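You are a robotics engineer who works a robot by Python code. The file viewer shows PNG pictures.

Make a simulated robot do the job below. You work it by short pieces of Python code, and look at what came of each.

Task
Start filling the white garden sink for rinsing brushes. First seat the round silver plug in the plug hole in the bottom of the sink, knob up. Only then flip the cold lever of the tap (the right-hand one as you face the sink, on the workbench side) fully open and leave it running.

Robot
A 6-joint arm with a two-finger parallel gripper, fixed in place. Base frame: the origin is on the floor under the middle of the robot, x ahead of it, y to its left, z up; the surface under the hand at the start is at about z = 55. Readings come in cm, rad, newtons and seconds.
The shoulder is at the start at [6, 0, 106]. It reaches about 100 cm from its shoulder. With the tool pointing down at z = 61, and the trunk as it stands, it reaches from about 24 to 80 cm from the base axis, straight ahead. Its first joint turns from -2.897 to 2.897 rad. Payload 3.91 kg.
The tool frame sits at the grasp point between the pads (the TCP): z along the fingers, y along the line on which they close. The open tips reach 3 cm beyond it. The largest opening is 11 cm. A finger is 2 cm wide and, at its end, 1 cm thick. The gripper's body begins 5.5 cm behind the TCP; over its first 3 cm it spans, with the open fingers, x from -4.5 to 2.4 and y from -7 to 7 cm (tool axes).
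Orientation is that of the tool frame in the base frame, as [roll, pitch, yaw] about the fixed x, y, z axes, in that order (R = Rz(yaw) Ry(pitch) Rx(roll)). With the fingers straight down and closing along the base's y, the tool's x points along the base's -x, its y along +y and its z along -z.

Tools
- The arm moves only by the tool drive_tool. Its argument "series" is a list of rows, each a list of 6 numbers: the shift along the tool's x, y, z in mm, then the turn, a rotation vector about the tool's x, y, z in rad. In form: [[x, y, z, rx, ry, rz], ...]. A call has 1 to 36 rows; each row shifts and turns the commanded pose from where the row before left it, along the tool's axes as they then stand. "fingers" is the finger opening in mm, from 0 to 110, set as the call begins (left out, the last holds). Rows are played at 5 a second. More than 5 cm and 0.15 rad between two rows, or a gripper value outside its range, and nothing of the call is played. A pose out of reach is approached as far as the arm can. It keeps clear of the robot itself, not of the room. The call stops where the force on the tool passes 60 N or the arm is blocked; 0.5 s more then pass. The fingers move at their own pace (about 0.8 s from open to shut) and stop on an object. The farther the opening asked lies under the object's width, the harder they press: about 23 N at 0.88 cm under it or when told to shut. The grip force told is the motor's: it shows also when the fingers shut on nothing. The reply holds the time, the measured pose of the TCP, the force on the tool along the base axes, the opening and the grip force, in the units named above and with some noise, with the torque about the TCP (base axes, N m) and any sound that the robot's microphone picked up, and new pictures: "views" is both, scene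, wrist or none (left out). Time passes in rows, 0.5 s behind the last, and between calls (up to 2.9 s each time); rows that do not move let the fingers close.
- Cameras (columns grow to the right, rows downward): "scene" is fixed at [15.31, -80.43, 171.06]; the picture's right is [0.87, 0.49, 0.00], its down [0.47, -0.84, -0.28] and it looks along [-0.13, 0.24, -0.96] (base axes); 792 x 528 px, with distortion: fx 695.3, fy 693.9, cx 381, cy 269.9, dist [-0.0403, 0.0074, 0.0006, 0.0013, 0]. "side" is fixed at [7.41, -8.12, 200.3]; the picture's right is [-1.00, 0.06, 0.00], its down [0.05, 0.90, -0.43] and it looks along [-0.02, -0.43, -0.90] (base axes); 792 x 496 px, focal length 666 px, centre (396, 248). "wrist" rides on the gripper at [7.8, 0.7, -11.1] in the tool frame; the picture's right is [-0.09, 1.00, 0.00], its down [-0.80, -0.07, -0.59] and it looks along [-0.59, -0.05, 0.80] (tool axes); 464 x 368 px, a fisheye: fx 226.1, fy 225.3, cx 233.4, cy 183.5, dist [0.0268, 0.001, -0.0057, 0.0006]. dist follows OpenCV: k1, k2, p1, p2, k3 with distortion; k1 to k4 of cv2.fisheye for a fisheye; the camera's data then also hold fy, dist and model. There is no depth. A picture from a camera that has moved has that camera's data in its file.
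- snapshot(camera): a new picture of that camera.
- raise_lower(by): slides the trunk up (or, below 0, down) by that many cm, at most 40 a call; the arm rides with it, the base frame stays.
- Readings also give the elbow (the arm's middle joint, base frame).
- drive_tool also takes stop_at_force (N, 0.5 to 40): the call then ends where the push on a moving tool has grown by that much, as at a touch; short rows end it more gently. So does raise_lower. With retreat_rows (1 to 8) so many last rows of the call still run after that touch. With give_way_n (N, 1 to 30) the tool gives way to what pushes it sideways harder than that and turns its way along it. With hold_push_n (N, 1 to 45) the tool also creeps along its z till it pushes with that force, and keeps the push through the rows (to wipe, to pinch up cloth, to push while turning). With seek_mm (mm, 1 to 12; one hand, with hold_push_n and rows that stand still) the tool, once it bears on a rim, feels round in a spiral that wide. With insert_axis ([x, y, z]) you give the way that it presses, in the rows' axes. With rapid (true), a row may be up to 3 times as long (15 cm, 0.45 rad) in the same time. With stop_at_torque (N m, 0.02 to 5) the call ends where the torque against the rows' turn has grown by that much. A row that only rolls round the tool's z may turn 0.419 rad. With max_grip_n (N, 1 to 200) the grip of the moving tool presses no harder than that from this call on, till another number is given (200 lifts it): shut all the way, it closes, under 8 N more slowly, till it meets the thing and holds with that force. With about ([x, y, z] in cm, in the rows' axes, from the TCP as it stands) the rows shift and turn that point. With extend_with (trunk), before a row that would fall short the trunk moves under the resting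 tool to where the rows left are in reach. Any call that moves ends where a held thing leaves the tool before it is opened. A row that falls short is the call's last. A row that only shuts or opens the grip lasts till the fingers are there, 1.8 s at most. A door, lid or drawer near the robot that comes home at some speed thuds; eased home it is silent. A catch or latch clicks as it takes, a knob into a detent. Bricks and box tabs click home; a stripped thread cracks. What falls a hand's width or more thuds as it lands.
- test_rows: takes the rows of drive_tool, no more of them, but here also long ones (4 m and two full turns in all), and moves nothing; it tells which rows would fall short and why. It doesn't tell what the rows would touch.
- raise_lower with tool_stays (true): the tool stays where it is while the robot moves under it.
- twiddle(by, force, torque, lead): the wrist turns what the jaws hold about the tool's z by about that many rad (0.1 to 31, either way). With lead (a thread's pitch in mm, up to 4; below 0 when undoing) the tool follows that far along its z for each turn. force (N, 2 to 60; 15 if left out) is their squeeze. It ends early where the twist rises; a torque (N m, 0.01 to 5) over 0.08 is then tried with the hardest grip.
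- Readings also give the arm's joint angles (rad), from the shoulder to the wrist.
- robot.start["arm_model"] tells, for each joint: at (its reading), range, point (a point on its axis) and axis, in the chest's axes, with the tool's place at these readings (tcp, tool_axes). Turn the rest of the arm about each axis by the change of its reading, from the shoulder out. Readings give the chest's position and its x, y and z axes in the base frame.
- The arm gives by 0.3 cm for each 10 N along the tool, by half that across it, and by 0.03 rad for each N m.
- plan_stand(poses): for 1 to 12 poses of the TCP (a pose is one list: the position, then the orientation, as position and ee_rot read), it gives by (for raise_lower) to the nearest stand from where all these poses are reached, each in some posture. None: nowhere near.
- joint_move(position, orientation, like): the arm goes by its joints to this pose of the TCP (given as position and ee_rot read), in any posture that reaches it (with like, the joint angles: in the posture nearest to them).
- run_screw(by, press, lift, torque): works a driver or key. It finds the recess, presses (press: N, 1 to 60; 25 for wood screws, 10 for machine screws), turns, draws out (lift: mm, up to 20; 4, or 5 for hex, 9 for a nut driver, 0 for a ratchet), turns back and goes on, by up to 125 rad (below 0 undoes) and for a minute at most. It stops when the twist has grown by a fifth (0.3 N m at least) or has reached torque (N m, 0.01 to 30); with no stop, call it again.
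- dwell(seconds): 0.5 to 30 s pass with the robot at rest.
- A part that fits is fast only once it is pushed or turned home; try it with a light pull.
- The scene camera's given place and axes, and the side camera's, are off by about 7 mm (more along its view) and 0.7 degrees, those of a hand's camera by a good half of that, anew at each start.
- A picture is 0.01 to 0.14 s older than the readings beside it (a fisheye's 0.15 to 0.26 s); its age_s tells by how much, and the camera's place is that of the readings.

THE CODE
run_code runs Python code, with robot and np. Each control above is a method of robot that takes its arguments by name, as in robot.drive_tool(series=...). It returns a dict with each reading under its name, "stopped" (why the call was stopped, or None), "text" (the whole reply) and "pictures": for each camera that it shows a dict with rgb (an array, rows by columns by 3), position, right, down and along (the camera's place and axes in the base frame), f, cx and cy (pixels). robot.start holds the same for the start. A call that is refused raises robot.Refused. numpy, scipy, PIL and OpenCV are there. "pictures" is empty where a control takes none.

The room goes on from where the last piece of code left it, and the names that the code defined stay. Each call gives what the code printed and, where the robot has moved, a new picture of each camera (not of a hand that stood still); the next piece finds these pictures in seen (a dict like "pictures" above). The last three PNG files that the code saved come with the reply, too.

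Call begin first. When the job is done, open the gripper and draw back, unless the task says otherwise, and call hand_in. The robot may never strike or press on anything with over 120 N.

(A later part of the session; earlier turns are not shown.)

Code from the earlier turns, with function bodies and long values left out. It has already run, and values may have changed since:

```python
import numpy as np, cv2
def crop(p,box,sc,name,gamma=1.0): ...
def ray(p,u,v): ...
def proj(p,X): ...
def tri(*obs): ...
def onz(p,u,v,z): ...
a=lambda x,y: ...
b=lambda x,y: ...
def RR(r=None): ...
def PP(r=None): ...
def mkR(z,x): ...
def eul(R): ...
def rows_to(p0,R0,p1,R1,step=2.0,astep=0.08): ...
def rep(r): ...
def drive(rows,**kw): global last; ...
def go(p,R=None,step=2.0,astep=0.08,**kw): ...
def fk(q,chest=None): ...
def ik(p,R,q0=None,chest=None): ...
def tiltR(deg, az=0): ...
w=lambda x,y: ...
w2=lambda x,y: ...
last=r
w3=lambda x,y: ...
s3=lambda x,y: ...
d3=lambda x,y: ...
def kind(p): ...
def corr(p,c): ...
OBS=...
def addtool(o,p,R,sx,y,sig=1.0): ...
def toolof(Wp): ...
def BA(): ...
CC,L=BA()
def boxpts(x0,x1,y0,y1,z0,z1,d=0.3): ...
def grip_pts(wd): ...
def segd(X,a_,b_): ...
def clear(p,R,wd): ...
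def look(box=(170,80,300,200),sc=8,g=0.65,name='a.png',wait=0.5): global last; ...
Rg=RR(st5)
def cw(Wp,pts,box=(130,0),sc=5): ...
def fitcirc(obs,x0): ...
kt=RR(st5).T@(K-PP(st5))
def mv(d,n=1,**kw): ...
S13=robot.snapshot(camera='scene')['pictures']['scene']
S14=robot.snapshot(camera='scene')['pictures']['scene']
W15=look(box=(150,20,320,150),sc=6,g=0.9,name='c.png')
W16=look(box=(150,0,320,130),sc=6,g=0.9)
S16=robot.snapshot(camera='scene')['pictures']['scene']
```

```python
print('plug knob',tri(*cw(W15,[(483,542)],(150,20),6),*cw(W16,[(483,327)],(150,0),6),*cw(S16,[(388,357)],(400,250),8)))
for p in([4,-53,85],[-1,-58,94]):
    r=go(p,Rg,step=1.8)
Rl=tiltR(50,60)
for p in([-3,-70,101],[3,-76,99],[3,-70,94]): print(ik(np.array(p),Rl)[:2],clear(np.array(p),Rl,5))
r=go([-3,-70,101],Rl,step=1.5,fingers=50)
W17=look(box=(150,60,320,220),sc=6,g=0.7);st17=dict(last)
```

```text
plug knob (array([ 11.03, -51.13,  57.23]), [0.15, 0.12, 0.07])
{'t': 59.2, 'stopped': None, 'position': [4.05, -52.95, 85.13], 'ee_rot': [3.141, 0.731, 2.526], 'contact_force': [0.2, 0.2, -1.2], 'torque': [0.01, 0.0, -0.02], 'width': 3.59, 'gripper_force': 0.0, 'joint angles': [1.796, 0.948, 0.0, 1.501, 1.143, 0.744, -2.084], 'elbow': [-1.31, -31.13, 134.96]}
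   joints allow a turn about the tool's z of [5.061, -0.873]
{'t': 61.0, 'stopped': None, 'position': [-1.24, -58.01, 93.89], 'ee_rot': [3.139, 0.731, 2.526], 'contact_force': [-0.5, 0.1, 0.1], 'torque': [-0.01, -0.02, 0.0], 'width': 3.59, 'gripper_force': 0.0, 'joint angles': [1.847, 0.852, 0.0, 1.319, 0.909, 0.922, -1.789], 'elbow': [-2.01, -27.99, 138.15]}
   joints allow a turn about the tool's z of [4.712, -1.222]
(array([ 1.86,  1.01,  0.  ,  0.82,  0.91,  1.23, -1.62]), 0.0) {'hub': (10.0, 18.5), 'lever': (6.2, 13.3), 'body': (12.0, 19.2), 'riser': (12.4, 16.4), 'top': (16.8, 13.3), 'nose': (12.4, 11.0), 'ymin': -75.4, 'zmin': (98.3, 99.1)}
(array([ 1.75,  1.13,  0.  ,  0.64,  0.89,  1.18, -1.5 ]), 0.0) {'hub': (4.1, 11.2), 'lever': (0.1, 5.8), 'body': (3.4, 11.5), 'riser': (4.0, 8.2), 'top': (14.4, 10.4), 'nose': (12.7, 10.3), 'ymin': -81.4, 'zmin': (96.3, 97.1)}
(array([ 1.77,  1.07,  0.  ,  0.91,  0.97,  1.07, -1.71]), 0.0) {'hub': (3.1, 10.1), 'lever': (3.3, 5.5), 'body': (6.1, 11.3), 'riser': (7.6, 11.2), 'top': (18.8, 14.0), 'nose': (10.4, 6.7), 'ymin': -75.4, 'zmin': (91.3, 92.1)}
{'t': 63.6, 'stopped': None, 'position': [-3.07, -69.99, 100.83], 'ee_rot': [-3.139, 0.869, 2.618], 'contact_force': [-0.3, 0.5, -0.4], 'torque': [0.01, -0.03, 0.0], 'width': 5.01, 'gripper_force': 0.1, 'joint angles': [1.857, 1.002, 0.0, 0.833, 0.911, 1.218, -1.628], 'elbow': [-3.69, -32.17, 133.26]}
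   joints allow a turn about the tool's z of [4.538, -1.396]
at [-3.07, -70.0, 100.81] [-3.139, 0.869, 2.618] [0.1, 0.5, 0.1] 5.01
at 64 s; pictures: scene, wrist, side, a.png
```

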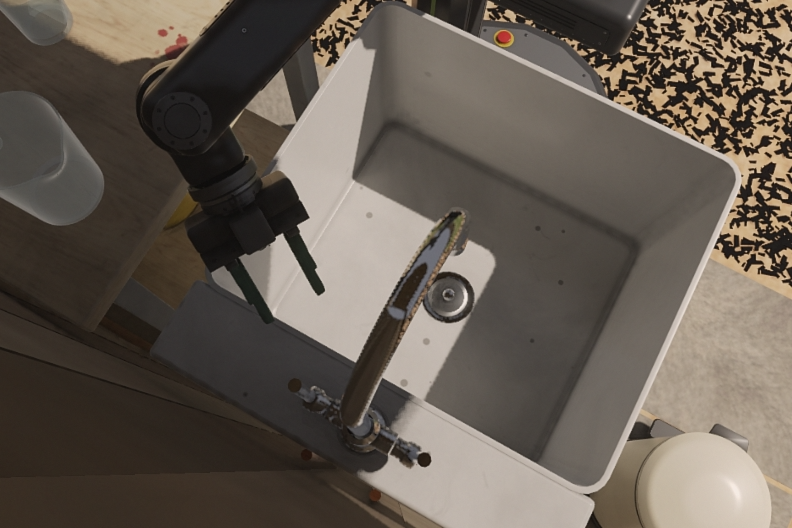

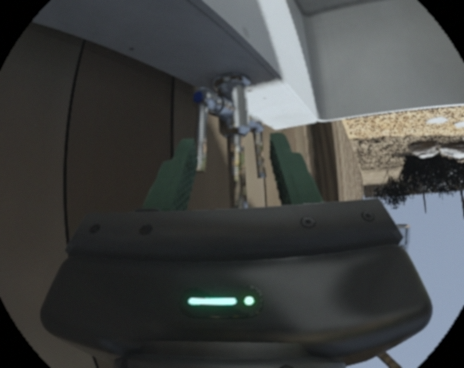

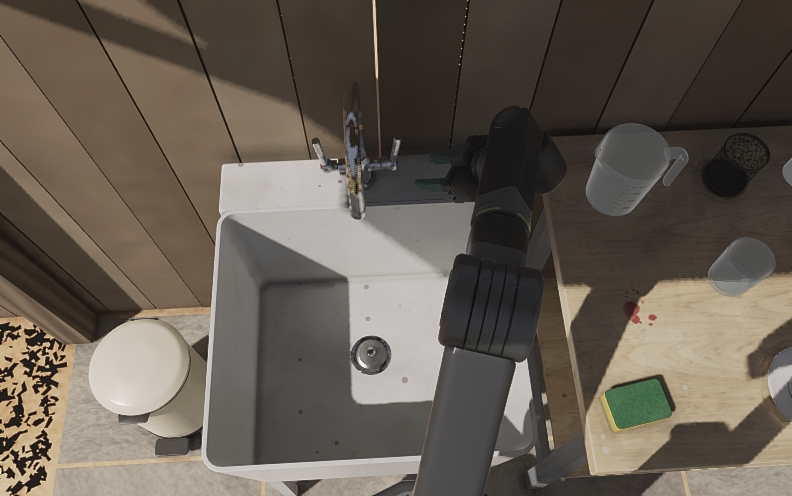

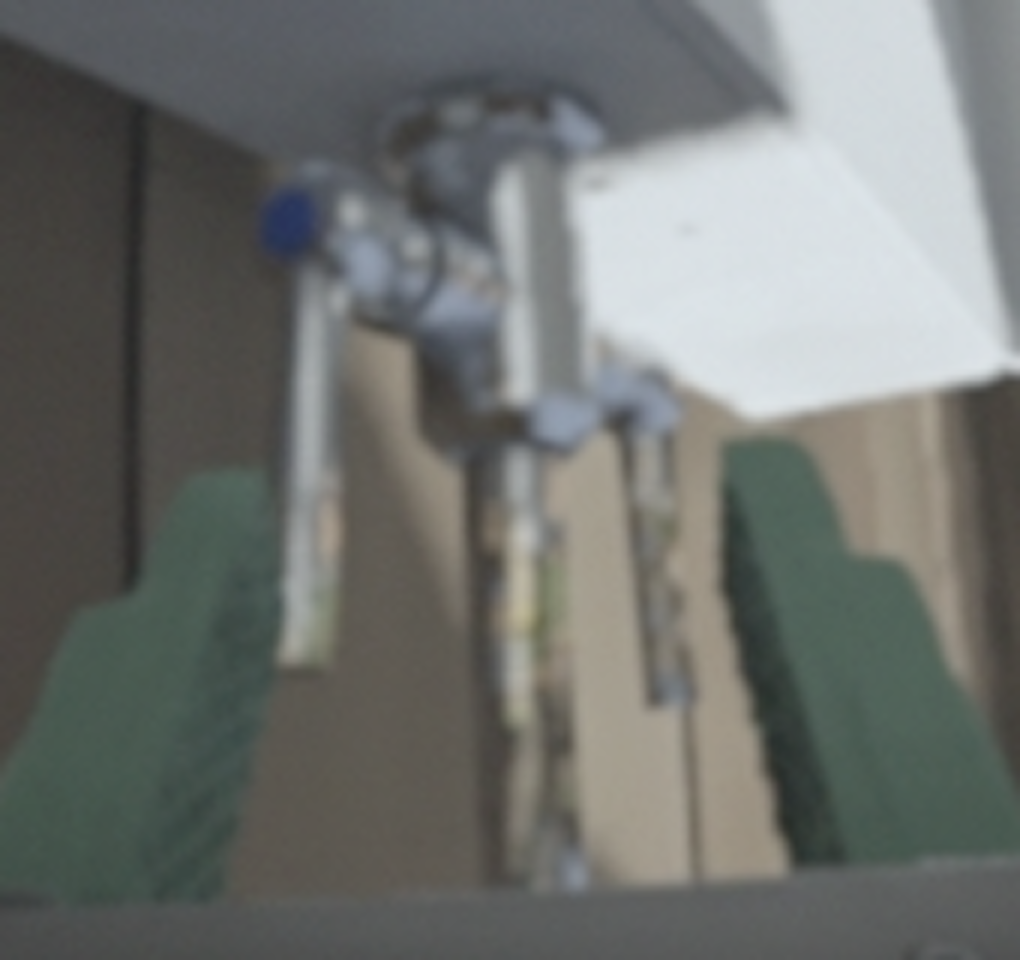

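```python
c=lambda o:(corr(o[0],CC),o[1],o[2])
print('tip',tri(*cw(W17,[(303,667)],(150,60),6),c(s3(522,666)),c(d3(180,78))))
print('blue',tri(*cw(W17,[(288,226)],(150,60),6),*[c(o) for o in OBS['blue']]))
H=np.array([4.65,-78.4,91.1]);LEN=8.45
def lever(th,r_): 
    t=np.radians(th);return H+np.array([-1.1*r_/LEN,r_*np.sin(t),r_*np.cos(t)])
def pushed(p,R,wd,th0=0):
    F,B=grip_pts(wd);A=np.vstack([F,B])@R.T+p
    th=th0
    while th<130:
        d=segd(A,lever(th,1),lever(th,LEN))
        if d.min()>0.58: break
        th+=0.5
    i=d.argmin();return th,(R.T@(A[i]-p)).round(1),round(float(np.hypot(*(A[i]-H)[1:])),1)
ft=np.array([0,-3.0,0.8])
def tcp_at(ph,R=Rl,r_=6.3): return lever(ph,r_)-R@ft
th=0
for ph in range(-18,91,9):
    p=tcp_at(ph);th,cp,rr=pushed(p,Rl,5,th);cl=clear(p,Rl,5)
    print(ph,p,th,cp,rr,{k:cl[k] for k in('hub','body','riser','nose','ymin','zmin')},ik(p,Rl)[0][3])
```

```text
tip (array([  3.61, -78.27,  99.59]), [0.11, 0.11, 0.01])
blue (array([  3.66, -78.31,  91.14]), [0.1, 0.04, 0.08, 0.02, 0.07])
-18 [  4.8  -77.44  97.61] 0 [-1.2 -2.5 -1.7] 8.6 {'hub': (3.1, 8.7), 'body': (0.8, 8.9), 'riser': (1.7, 6.0), 'nose': (13.1, 10.6), 'ymin': -82.8, 'zmin': (94.9, 95.7)} 0.598
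-9 [  4.8  -76.48  97.84] 3.0 [-0.9 -2.5 -1.1] 8.1 {'hub': (3.0, 9.2), 'body': (1.5, 9.4), 'riser': (2.3, 6.4), 'nose': (12.2, 9.8), 'ymin': -81.9, 'zmin': (95.1, 96.0)} 0.645
0 [  4.8  -75.5   97.91] 13.0 [ 1.2 -2.5  1.3] 5.1 {'hub': (2.9, 9.5), 'body': (2.2, 9.8), 'riser': (3.1, 6.9), 'nose': (11.4, 8.9), 'ymin': -80.9, 'zmin': (95.2, 96.0)} 0.692
9 [  4.8  -74.51  97.84] 24.0 [ 1.2 -2.5  1.3] 5.2 {'hub': (2.8, 9.8), 'body': (2.9, 10.2), 'riser': (3.7, 7.4), 'nose': (10.6, 8.1), 'ymin': -79.9, 'zmin': (95.1, 96.0)} 0.737
18 [  4.8  -73.55  97.61] 34.5 [ 1.2 -2.5  1.3] 5.4 {'hub': (2.7, 9.9), 'body': (3.0, 10.4), 'riser': (3.8, 7.9), 'nose': (9.9, 7.3), 'ymin': -79.0, 'zmin': (94.9, 95.7)} 0.78
27 [  4.8  -72.64  97.23] 44.5 [ 1.2 -2.5  1.3] 5.6 {'hub': (2.7, 10.0), 'body': (3.2, 10.5), 'riser': (4.1, 8.4), 'nose': (9.3, 6.5), 'ymin': -78.0, 'zmin': (94.5, 95.4)} 0.82
36 [  4.8  -71.79  96.71] 54.0 [ 1.2 -2.5  1.3] 5.8 {'hub': (2.8, 9.9), 'body': (3.6, 10.5), 'riser': (4.5, 8.8), 'nose': (8.9, 5.8), 'ymin': -77.2, 'zmin': (94.0, 94.8)} 0.856
45 [  4.8  -71.04  96.07] 63.5 [ 1.  -3.5  3. ] 4.2 {'hub': (3.0, 9.8), 'body': (4.0, 10.4), 'riser': (5.0, 9.2), 'nose': (8.7, 5.4), 'ymin': -76.4, 'zmin': (93.4, 94.2)} 0.888
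54 [  4.8  -70.4   95.32] 75.5 [ 1.  -3.5  3. ] 4.4 {'hub': (3.2, 9.6), 'body': (4.3, 10.3), 'riser': (5.5, 9.5), 'nose': (8.6, 5.1), 'ymin': -75.8, 'zmin': (92.6, 93.4)} 0.914
63 [  4.8  -69.88  94.47] 86.5 [ 1.  -3.5  3. ] 4.7 {'hub': (3.4, 9.2), 'body': (4.6, 10.1), 'riser': (6.0, 9.7), 'nose': (8.8, 5.1), 'ymin': -75.3, 'zmin': (91.8, 92.6)} 0.935
72 [  4.8  -69.5   93.56] 96.5 [ 1.  -3.5  3. ] 5.0 {'hub': (3.4, 8.8), 'body': (4.8, 9.9), 'riser': (6.6, 9.9), 'nose': (9.2, 5.3), 'ymin': -74.9, 'zmin': (90.9, 91.7)} 0.949
81 [  4.8  -69.27  92.6 ] 105.5 [ 1.  -3.5  3. ] 5.4 {'hub': (3.4, 8.3), 'body': (5.0, 9.7), 'riser': (7.2, 10.0), 'nose': (9.7, 5.8), 'ymin': -74.7, 'zmin': (89.9, 90.7)} 0.958
90 [  4.8  -69.2   91.61] 114.5 [ 1.  -3.5  2.7] 5.8 {'hub': (3.5, 7.7), 'body': (5.0, 9.5), 'riser': (7.8, 10.1), 'nose': (10.4, 6.3), 'ymin': -74.6, 'zmin': (88.9, 89.7)} 0.96
at 64 s; pictures: none, as the robot has not moved
```

```python
H=np.array([4.65,-78.33,91.12])
WD=4.2
def tcp_at(ph):
    k=np.clip(ph/55,0,1)
    return lever(ph,6.9+0.6*k)-Rl@np.array([0,-(WD/2+.5),1.5-1.3*k])
th=0
for ph in range(-17,85,8):
    p=tcp_at(ph);th,cp,rr=pushed(p,Rl,WD,th);cl=clear(p,Rl,WD)
    print(ph,p,th,cp,rr,{k:cl[k] for k in('hub','lever','body','riser','nose','ymin','zmin')})
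p0=tcp_at(-17)
print([clear(p0-Rl[:,2]*k,Rl,WD)['lever'] for k in(0,1,2,3,4,5,6)])
r=go(p0-Rl[:,2]*5,Rl,step=1.0,fingers=42,stop_at_force=5)
W18=look(box=(150,60,320,220),sc=6,g=0.7);st18=dict(last)
S18=robot.snapshot(camera='scene')['pictures']['scene']
crop(S18,(220,320,380,460),6,'b.png',0.55)
print(RR().T@(p0-PP()))
```

```text
-17 [  4.06 -77.52  98.68] 0 [-0.6 -2.1 -0.5] 8.4 {'hub': (4.0, 9.9), 'lever': (0.5, 4.3), 'body': (1.7, 10.0), 'riser': (2.3, 6.6), 'nose': (13.8, 11.1), 'ymin': -82.9, 'zmin': (96.0, 96.8)}
-9 [  4.06 -76.58  98.9 ] 2.0 [-0.6 -2.1 -0.2] 8.4 {'hub': (4.0, 10.4), 'lever': (-0.3, 4.8), 'body': (2.2, 10.5), 'riser': (2.8, 7.0), 'nose': (12.9, 10.2), 'ymin': -82.0, 'zmin': (96.2, 97.0)}
-1 [  4.06 -75.62  98.98] 10.5 [ 1.  -2.1  1.6] 6.1 {'hub': (4.0, 10.7), 'lever': (-0.5, 5.2), 'body': (2.8, 11.0), 'riser': (3.4, 7.5), 'nose': (12.1, 9.4), 'ymin': -81.0, 'zmin': (96.3, 97.1)}
7 [  4.16 -74.72  98.9 ] 19.5 [ 1.  -2.1  1.6] 6.1 {'hub': (3.9, 10.9), 'lever': (-0.6, 5.4), 'body': (3.3, 11.2), 'riser': (3.9, 7.9), 'nose': (11.4, 8.6), 'ymin': -80.1, 'zmin': (96.2, 97.0)}
15 [  4.27 -73.81  98.68] 28.0 [ 1.  -2.1  1.6] 6.2 {'hub': (3.8, 10.9), 'lever': (-0.2, 5.6), 'body': (3.5, 11.3), 'riser': (4.2, 8.2), 'nose': (10.6, 7.7), 'ymin': -79.2, 'zmin': (96.0, 96.8)}
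23 [  4.38 -72.92  98.32] 37.5 [ 1.2 -2.1  1.3] 6.5 {'hub': (3.7, 10.9), 'lever': (0.7, 5.6), 'body': (3.6, 11.3), 'riser': (4.4, 8.6), 'nose': (9.9, 6.9), 'ymin': -78.3, 'zmin': (95.6, 96.4)}
31 [  4.5  -72.06  97.82] 46.5 [ 1.2 -2.1  1.3] 6.6 {'hub': (3.7, 10.8), 'lever': (1.5, 5.5), 'body': (3.8, 11.3), 'riser': (4.6, 8.9), 'nose': (9.3, 6.1), 'ymin': -77.5, 'zmin': (95.1, 95.9)}
39 [  4.61 -71.25  97.18] 55.5 [ 1.2 -2.1  1.3] 6.7 {'hub': (3.8, 10.5), 'lever': (2.3, 5.4), 'body': (4.1, 11.1), 'riser': (5.0, 9.2), 'nose': (8.9, 5.4), 'ymin': -76.6, 'zmin': (94.5, 95.3)}
47 [  4.73 -70.51  96.43] 64.0 [ 1.2 -2.1  1.3] 6.9 {'hub': (3.9, 10.3), 'lever': (3.1, 5.1), 'body': (4.3, 10.9), 'riser': (5.3, 9.5), 'nose': (8.6, 4.9), 'ymin': -75.9, 'zmin': (93.7, 94.6)}
55 [  4.84 -69.86  95.55] 72.5 [ 1.  -3.1  2.3] 5.7 {'hub': (4.1, 9.9), 'lever': (3.7, 4.8), 'body': (4.7, 10.6), 'riser': (5.7, 9.7), 'nose': (8.5, 4.7), 'ymin': -75.3, 'zmin': (92.9, 93.7)}
63 [  4.84 -69.32  94.65] 82.0 [ 1.  -3.1  2.3] 5.9 {'hub': (4.3, 9.6), 'lever': (4.2, 4.7), 'body': (5.0, 10.4), 'riser': (6.3, 10.0), 'nose': (8.7, 4.7), 'ymin': -74.7, 'zmin': (92.0, 92.8)}
71 [  4.84 -68.91  93.69] 91.0 [ 1.  -3.1  2.3] 6.2 {'hub': (4.3, 9.2), 'lever': (4.7, 4.7), 'body': (5.3, 10.2), 'riser': (7.0, 10.2), 'nose': (9.1, 5.0), 'ymin': -74.3, 'zmin': (91.0, 91.8)}
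79 [  4.84 -68.64  92.68] 99.5 [ 1.  -3.1  2.3] 6.5 {'hub': (4.4, 8.7), 'lever': (4.9, 4.8), 'body': (5.5, 10.0), 'riser': (7.6, 10.3), 'nose': (9.7, 5.5), 'ymin': -74.0, 'zmin': (90.0, 90.8)}
[(0.5, 4.3), (0.5, 5.3), (0.5, 6.3), (0.5, 7.3), (0.5, 8.3), (1.2, 9.3), (2.0, 10.3)]
{'t': 67.3, 'stopped': None, 'position': [0.94, -75.69, 102.13], 'ee_rot': [3.142, 0.87, 2.617], 'contact_force': [0.5, 0.1, -0.2], 'torque': [0.03, 0.0, -0.03], 'width': 4.17, 'gripper_force': 0.1, 'joint angles': [1.778, 1.082, 0.0, 0.632, 0.876, 1.236, -1.478], 'elbow': [-1.56, -34.83, 130.45]}
   joints allow a turn about the tool's z of [4.363, -1.396]
at [0.93, -75.68, 102.12] [-3.14, 0.868, 2.618] [0.2, -0.5, -0.4] 4.17
[ 0.28 -0.02  4.99]
at 68 s; pictures: scene, wrist, side, a.png, b.png
```

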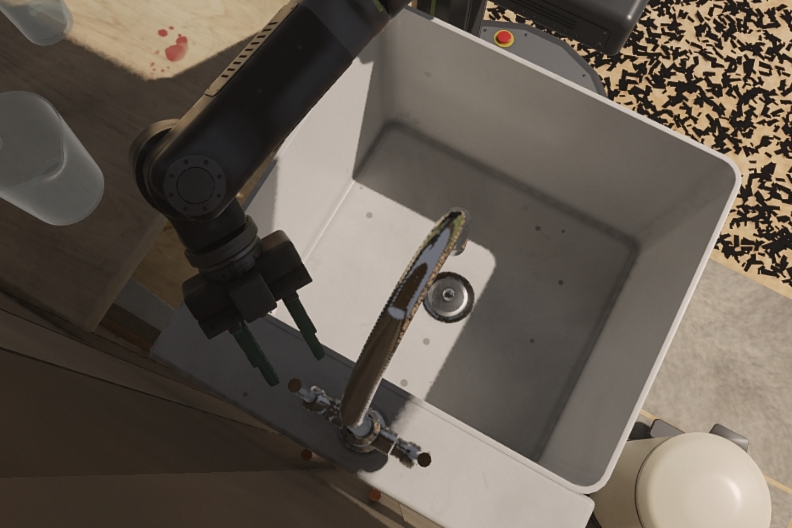

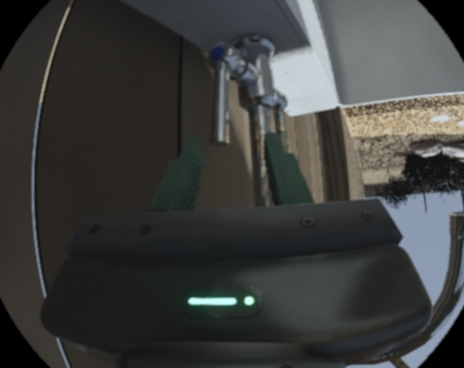

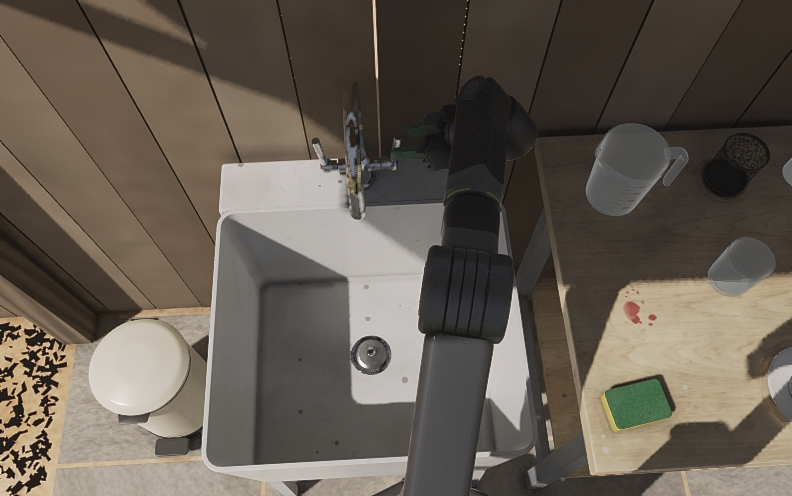

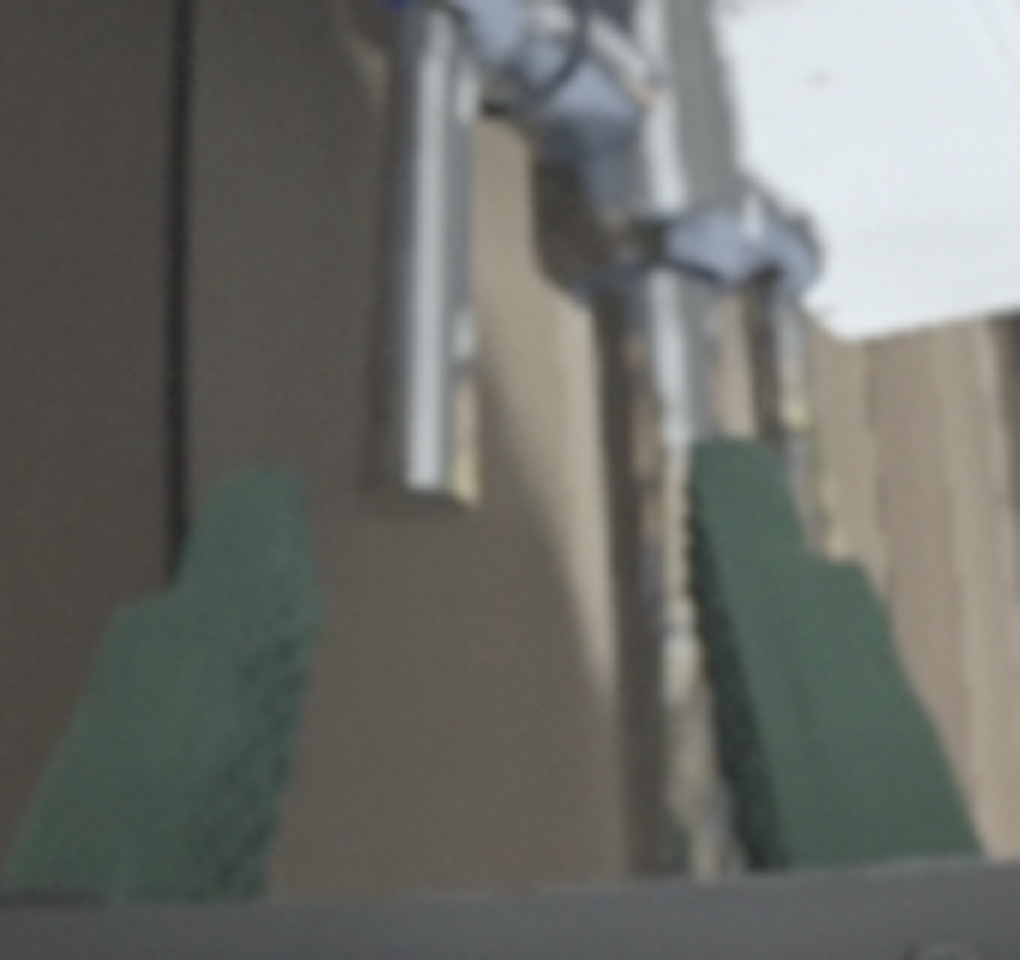

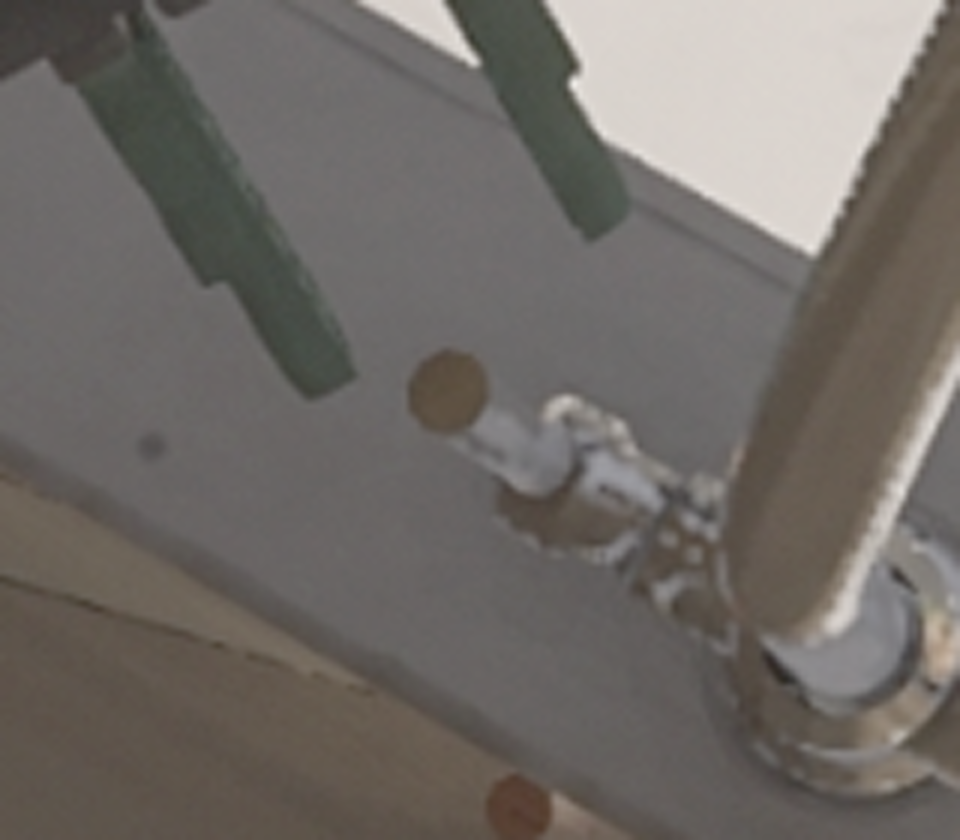

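```python
r=go(p0,RR(),step=0.5,stop_at_force=4)
def path(pts,**kw):
    R=RR();prev=PP();rows=[]
    for p in pts:
        d=R.T@(np.array(p)-prev)*10;rows.append([float(d[0]),float(d[1]),float(d[2]),0,0,0]);prev=np.array(p)
    return drive(rows,**kw)
if not r['stopped']:
    r=path([tcp_at(ph) for ph in np.arange(-15,17,2)],stop_at_force=12)
W19=look(box=(150,60,320,220),sc=6,g=0.7);st19=dict(last);print(last.get('mean force'))
S19=robot.snapshot(camera='scene')['pictures']['scene']
crop(S19,(220,300,380,440),6,'b.png',0.55)
```

```text
{'t': 70.3, 'stopped': None, 'position': [4.15, -77.51, 98.52], 'ee_rot': [-3.141, 0.868, 2.618], 'contact_force': [0.0, 0.1, -1.4], 'torque': [-0.04, 0.0, 0.04], 'width': 4.17, 'gripper_force': 0.0, 'joint angles': [1.73, 1.148, 0.0, 0.6, 0.883, 1.175, -1.471], 'elbow': [-0.05, -36.62, 128.39]}
   joints allow a turn about the tool's z of [4.363, -1.396]
{'t': 74.0, 'stopped': None, 'position': [4.06, -73.92, 98.79], 'ee_rot': [-3.135, 0.877, 2.619], 'contact_force': [-3.2, -6.9, 0.7], 'torque': [-0.16, 0.08, -0.03], 'width': 4.34, 'gripper_force': 3.8, 'joint angles': [1.742, 1.061, 0.0, 0.771, 0.92, 1.127, -1.557], 'elbow': [0.09, -34.76, 131.3]}
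   joints allow a turn about the tool's z of [4.538, -1.396]
at [4.07, -73.9, 98.79] [-3.135, 0.877, 2.619] [-2.2, -5.2, 0.4] 4.35
[-2.99, -6.13, 1.02]
at 75 s; pictures: scene, wrist, side, a.png, b.png
```

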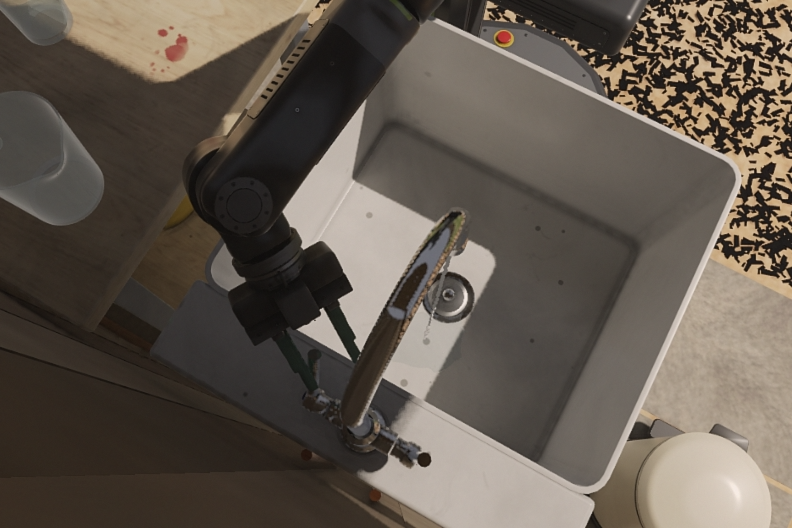

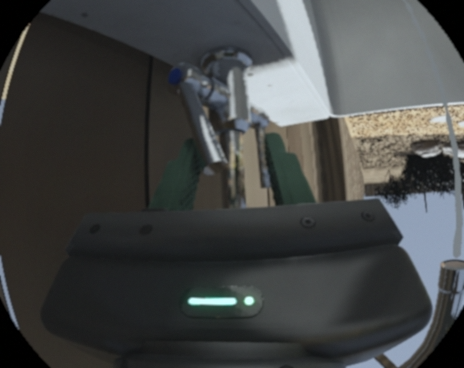

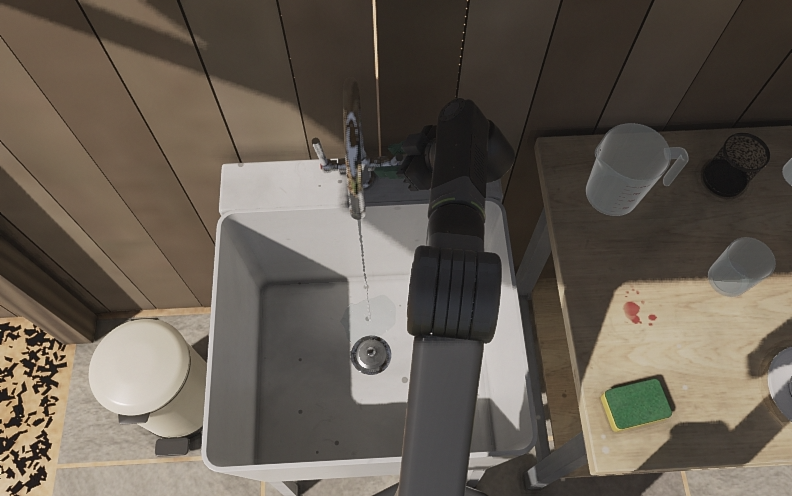

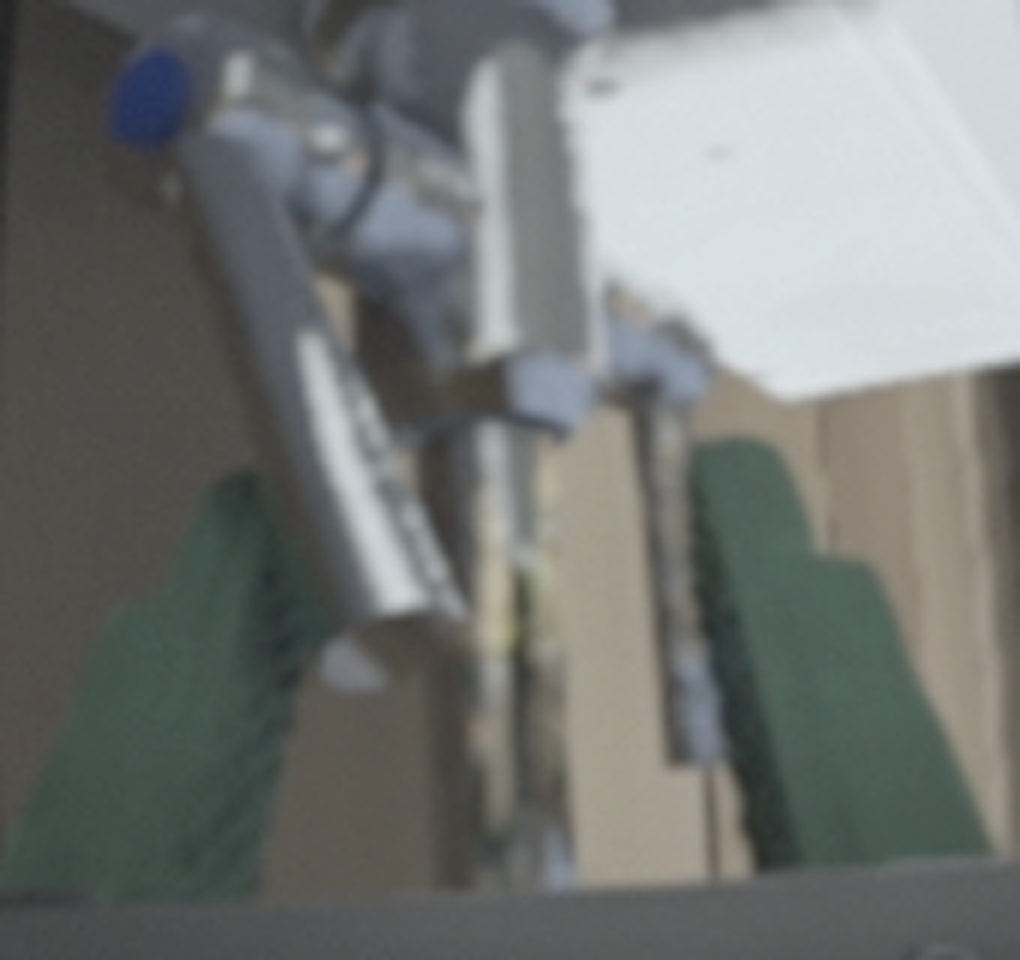

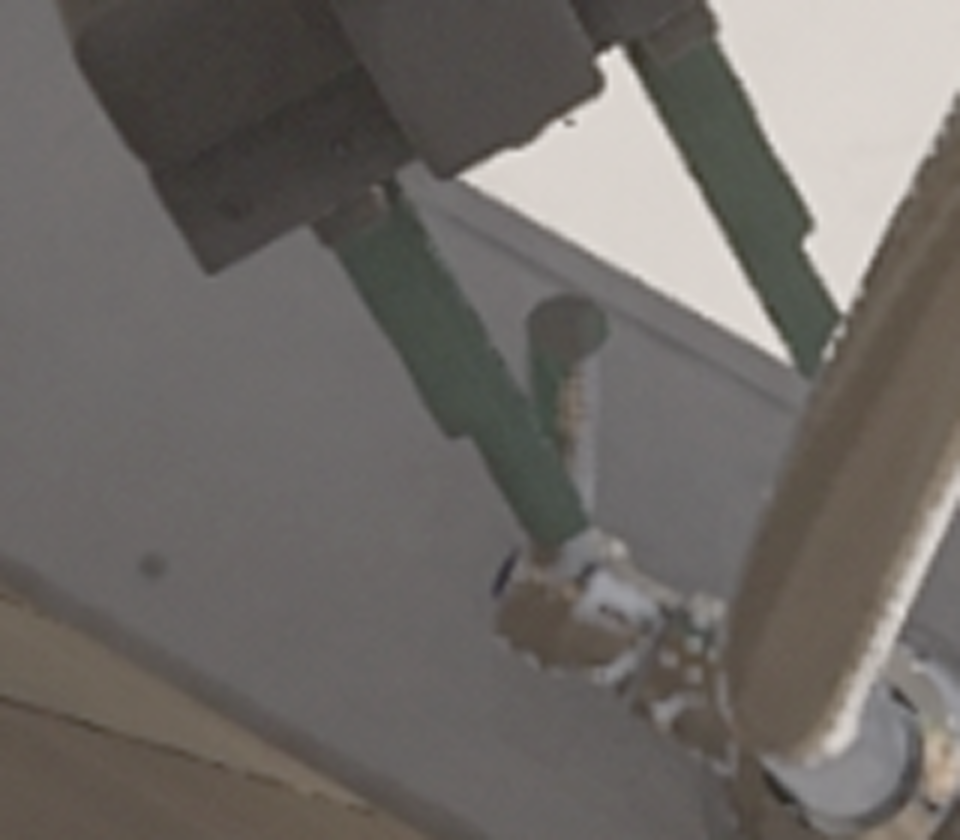

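```python
r=path([tcp_at(ph) for ph in np.arange(17,50,2)],stop_at_force=10)
W20=look(box=(150,60,320,220),sc=6,g=0.7);st20=dict(last);print(last.get('mean force'))
S20=robot.snapshot(camera='scene')['pictures']['scene']
crop(S20,(240,280,400,420),6,'b.png',0.55)
print('tip19',tri(*cw(W19,[(398,640)],(150,60),6),*cw(S19,[(568,328)],(220,300),6)))
print(pushed(PP(),RR(),WD,30))
```

```text
{'t': 78.3, 'stopped': None, 'position': [5.03, -70.16, 96.36], 'ee_rot': [3.142, 0.879, 2.622], 'contact_force': [1.6, -2.8, 2.7], 'torque': [-0.14, 0.01, 0.08], 'width': 4.25, 'gripper_force': 0.9, 'joint angles': [1.744, 1.023, 0.0, 0.93, 0.972, 1.065, -1.67], 'elbow': [0.29, -33.69, 132.66]}
   joints allow a turn about the tool's z of [4.538, -1.222]
at [5.04, -70.14, 96.35] [3.142, 0.879, 2.62] [0.8, -3.1, 3.8] 4.25
[1.95, -3.4, 2.54]
tip19 (array([  3.59, -74.56,  98.82]), [0.01, 0.01])
(30, array([-1.2, -3.8, -0.2]), 7.8)
at 79 s; pictures: scene, wrist, side, a.png, b.png
```

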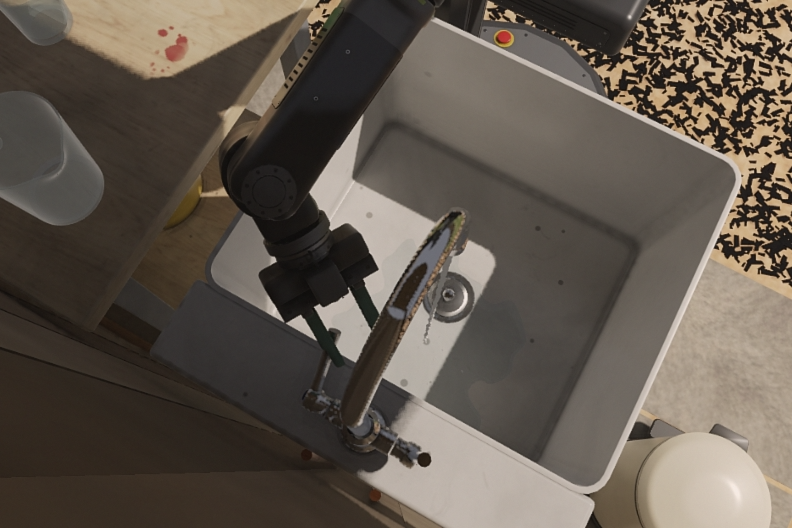

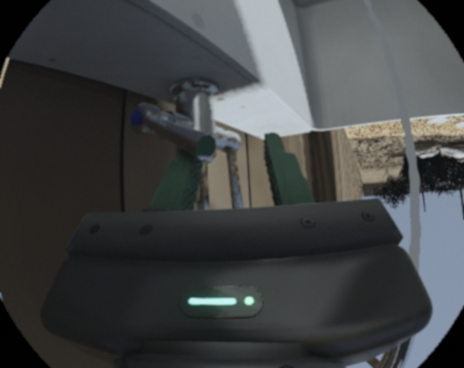

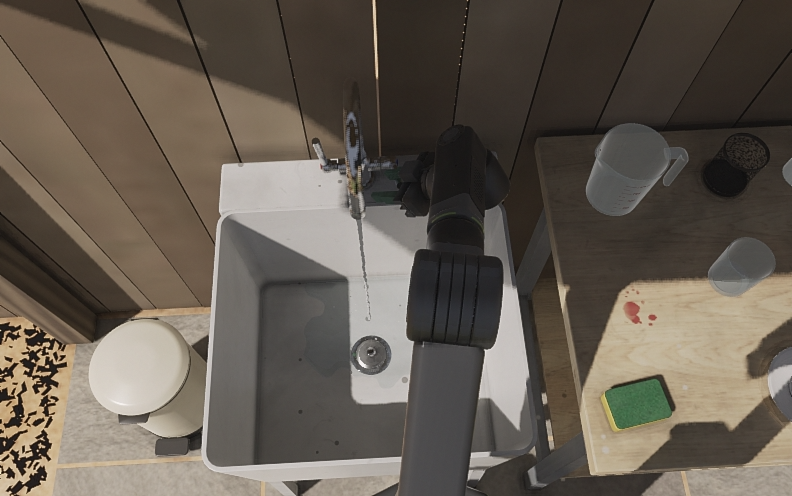

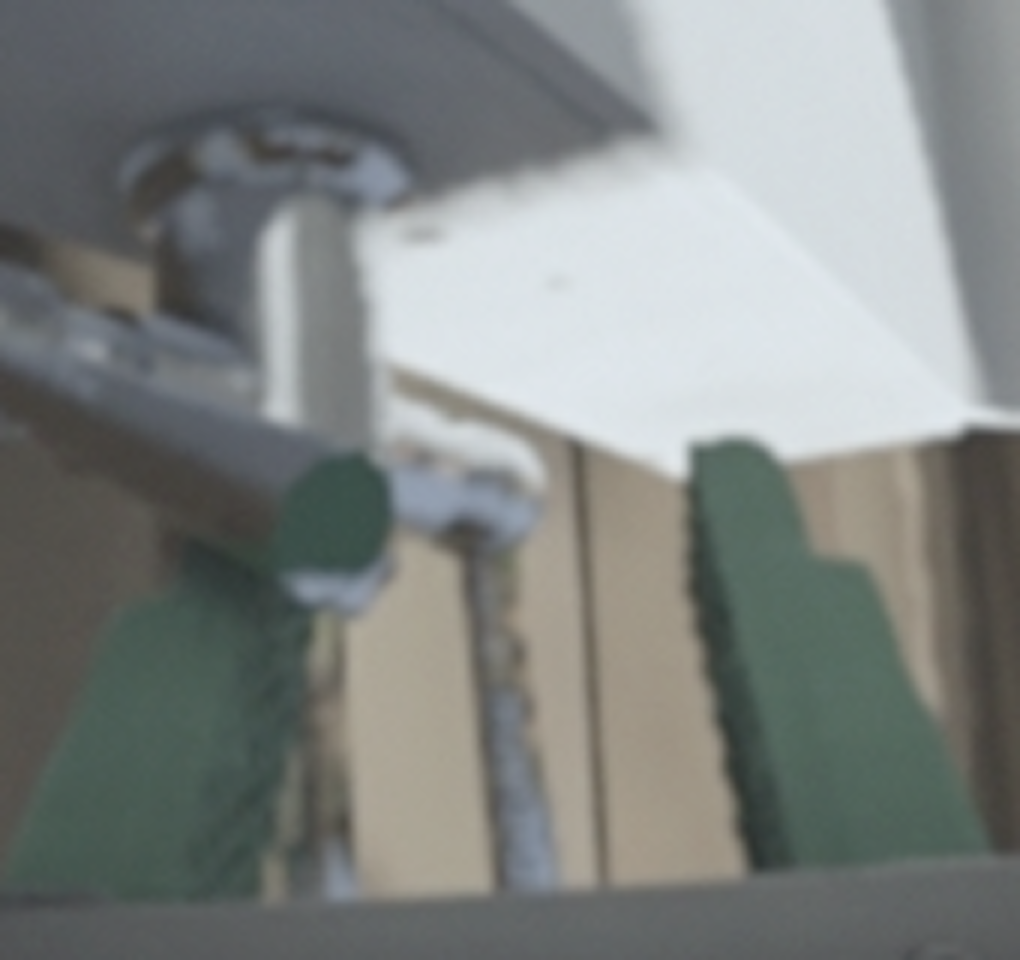

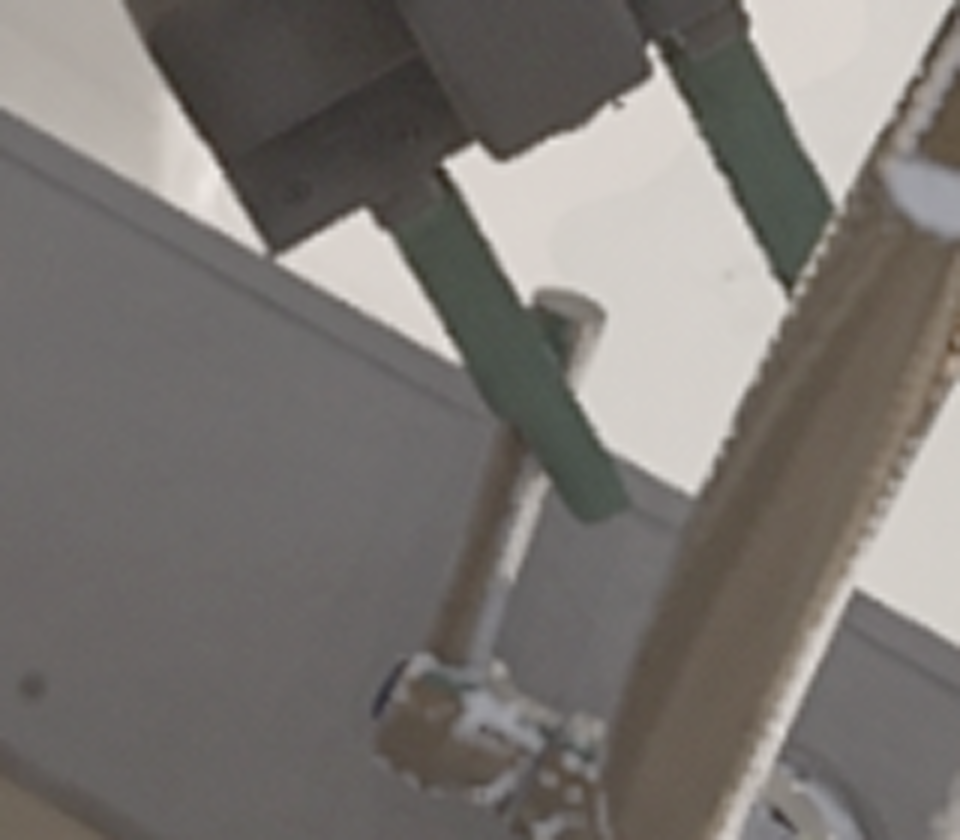

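```python
def ang(X): return round(float(np.degrees(np.arctan2(X[1]-H[1],X[2]-H[2]))),1)
X=tri(*cw(W20,[(332,535)],(150,60),6),*cw(S20,[(568,310)],(240,280),6));print(X,ang(X[0]))
off=np.array([0.1,0,0])
r=path([tcp_at(ph)+off for ph in np.arange(51,83,1.25)],stop_at_force=9)
W21=look(box=(120,60,290,220),sc=6,g=0.7);st21=dict(last);print(last.get('mean force'))
S21=robot.snapshot(camera='scene')['pictures']['scene']
crop(S21,(240,280,400,420),6,'b.png',0.55)
```

```text
(array([  3.57, -70.97,  95.17]), [0.05, 0.05]) 61.2
{'t': 83.5, 'stopped': "stopped in row 20: the force on the tool changed by as much as was asked; the commanded pose now lies on the row's line, as far along as the tool got", 'position': [4.95, -69.18, 93.84], 'ee_rot': [-3.128, 0.879, 2.633], 'contact_force': [2.2, -0.1, 2.6], 'torque': [-0.09, -0.03, 0.12], 'width': 4.16, 'gripper_force': 0.1, 'joint angles': [1.749, 1.042, 0.0, 0.974, 1.002, 1.035, -1.744], 'elbow': [-0.05, -34.07, 131.96]}
   joints allow a turn about the tool's z of [4.712, -1.222]
   stopped in row 20 the force on the tool changed by as much as was asked; the commanded pose now lies on the row's line, as far along as the tool got
at [4.94, -69.18, 93.85] [3.141, 0.88, 2.62] [2.8, -2.5, 3.3] 4.2
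[2.99, -1.78, 2.67]
at 84 s; pictures: scene, wrist, side, a.png, b.png
```

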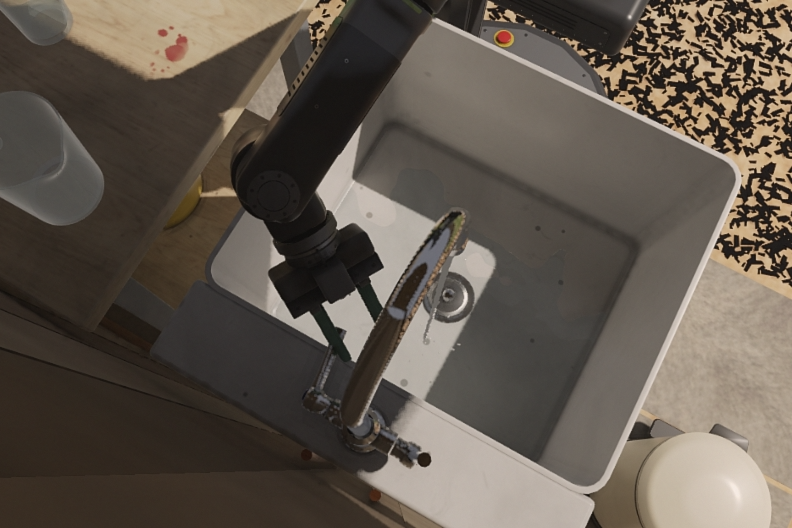

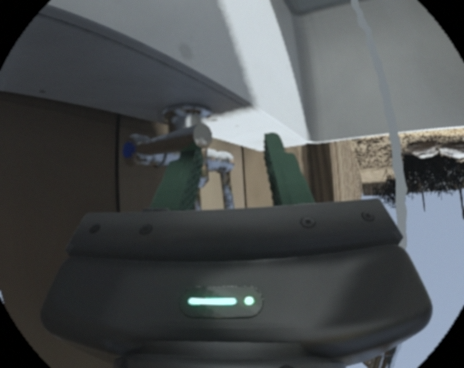

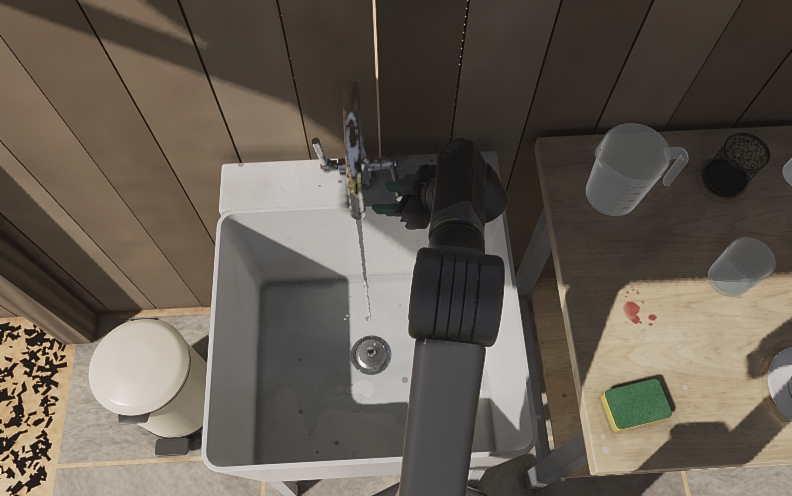

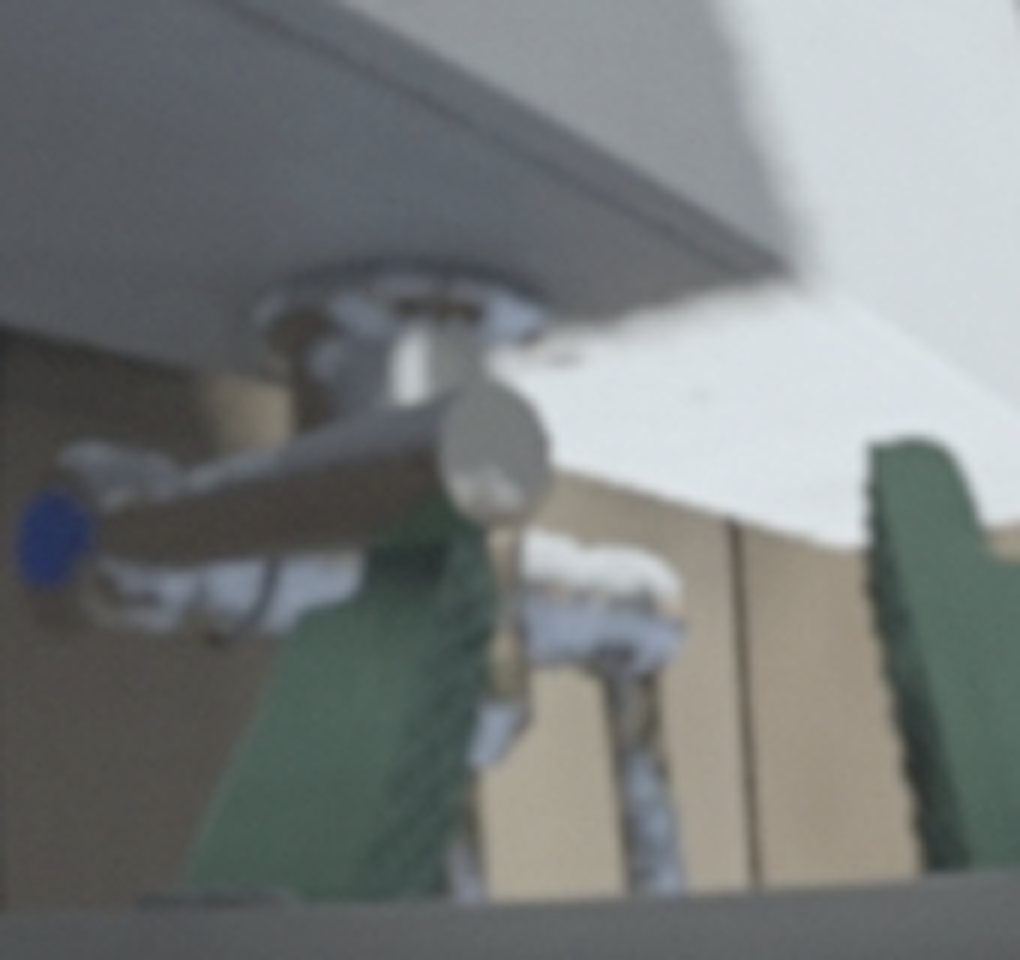

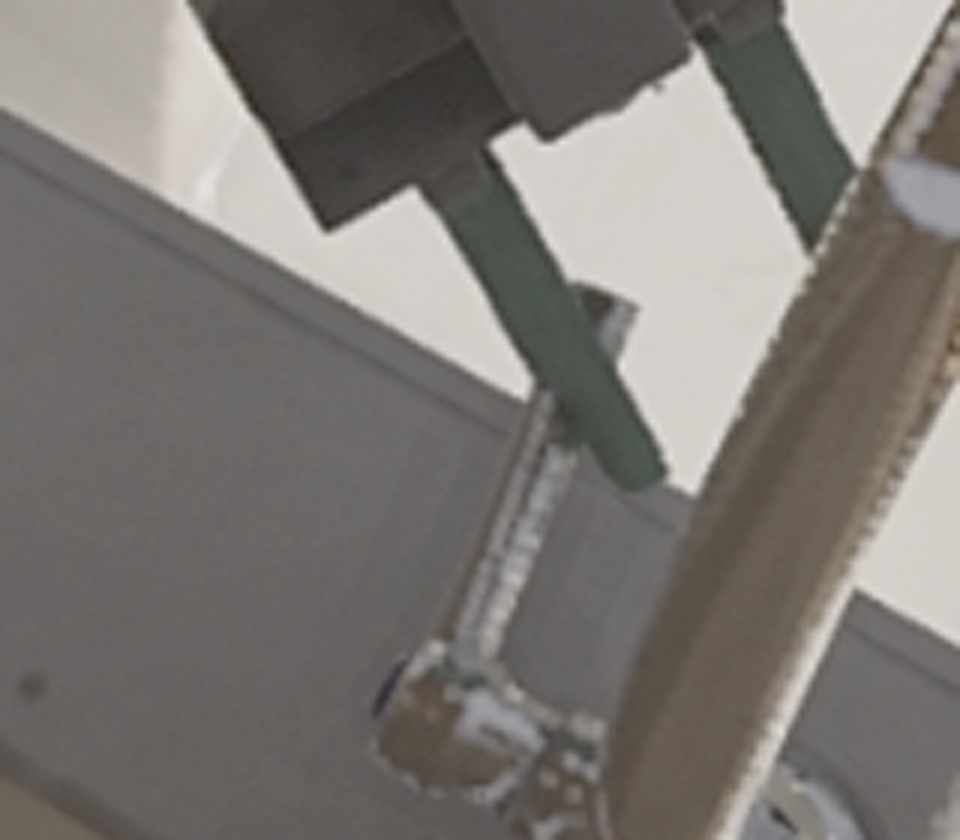

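```python
X=tri(*cw(W21,[(494,452)],(120,60),6),*cw(S21,[(603,295)],(240,280),6));print(X,ang(X[0]))
r=mv([0,0.1,-1.0],10,stop_at_force=12)
W22=look(box=(120,60,290,220),sc=6,g=0.7);st22=dict(last);print(last.get('mean force'))
S22=robot.snapshot(camera='scene')['pictures']['scene']
crop(S22,(240,280,400,420),6,'b.png',0.55)
```

```text
(array([  3.5 , -69.93,  91.82]), [0.02, 0.02]) 85.2
{'t': 86.5, 'stopped': "stopped in row 9: the force on the tool changed by as much as was asked; the commanded pose now lies on the row's line, as far along as the tool got", 'position': [4.96, -69.14, 93.82], 'ee_rot': [-3.122, 0.881, 2.64], 'contact_force': [2.0, -3.1, 2.8], 'torque': [-0.15, -0.02, 0.11], 'width': 4.24, 'gripper_force': 0.5, 'joint angles': [1.751, 1.04, 0.0, 0.977, 1.007, 1.031, -1.752], 'elbow': [-0.34, -34.1, 131.91]}
   joints allow a turn about the tool's z of [4.712, -1.222]
   stopped in row 9 the force on the tool changed by as much as was asked; the commanded pose now lies on the row's line, as far along as the tool got
at [4.95, -69.16, 93.84] [-3.137, 0.882, 2.626] [3.9, -2.9, 2.7] 4.23
[2.86, -3.12, 3.03]
at 88 s; pictures: scene, wrist, side, a.png, b.png
```

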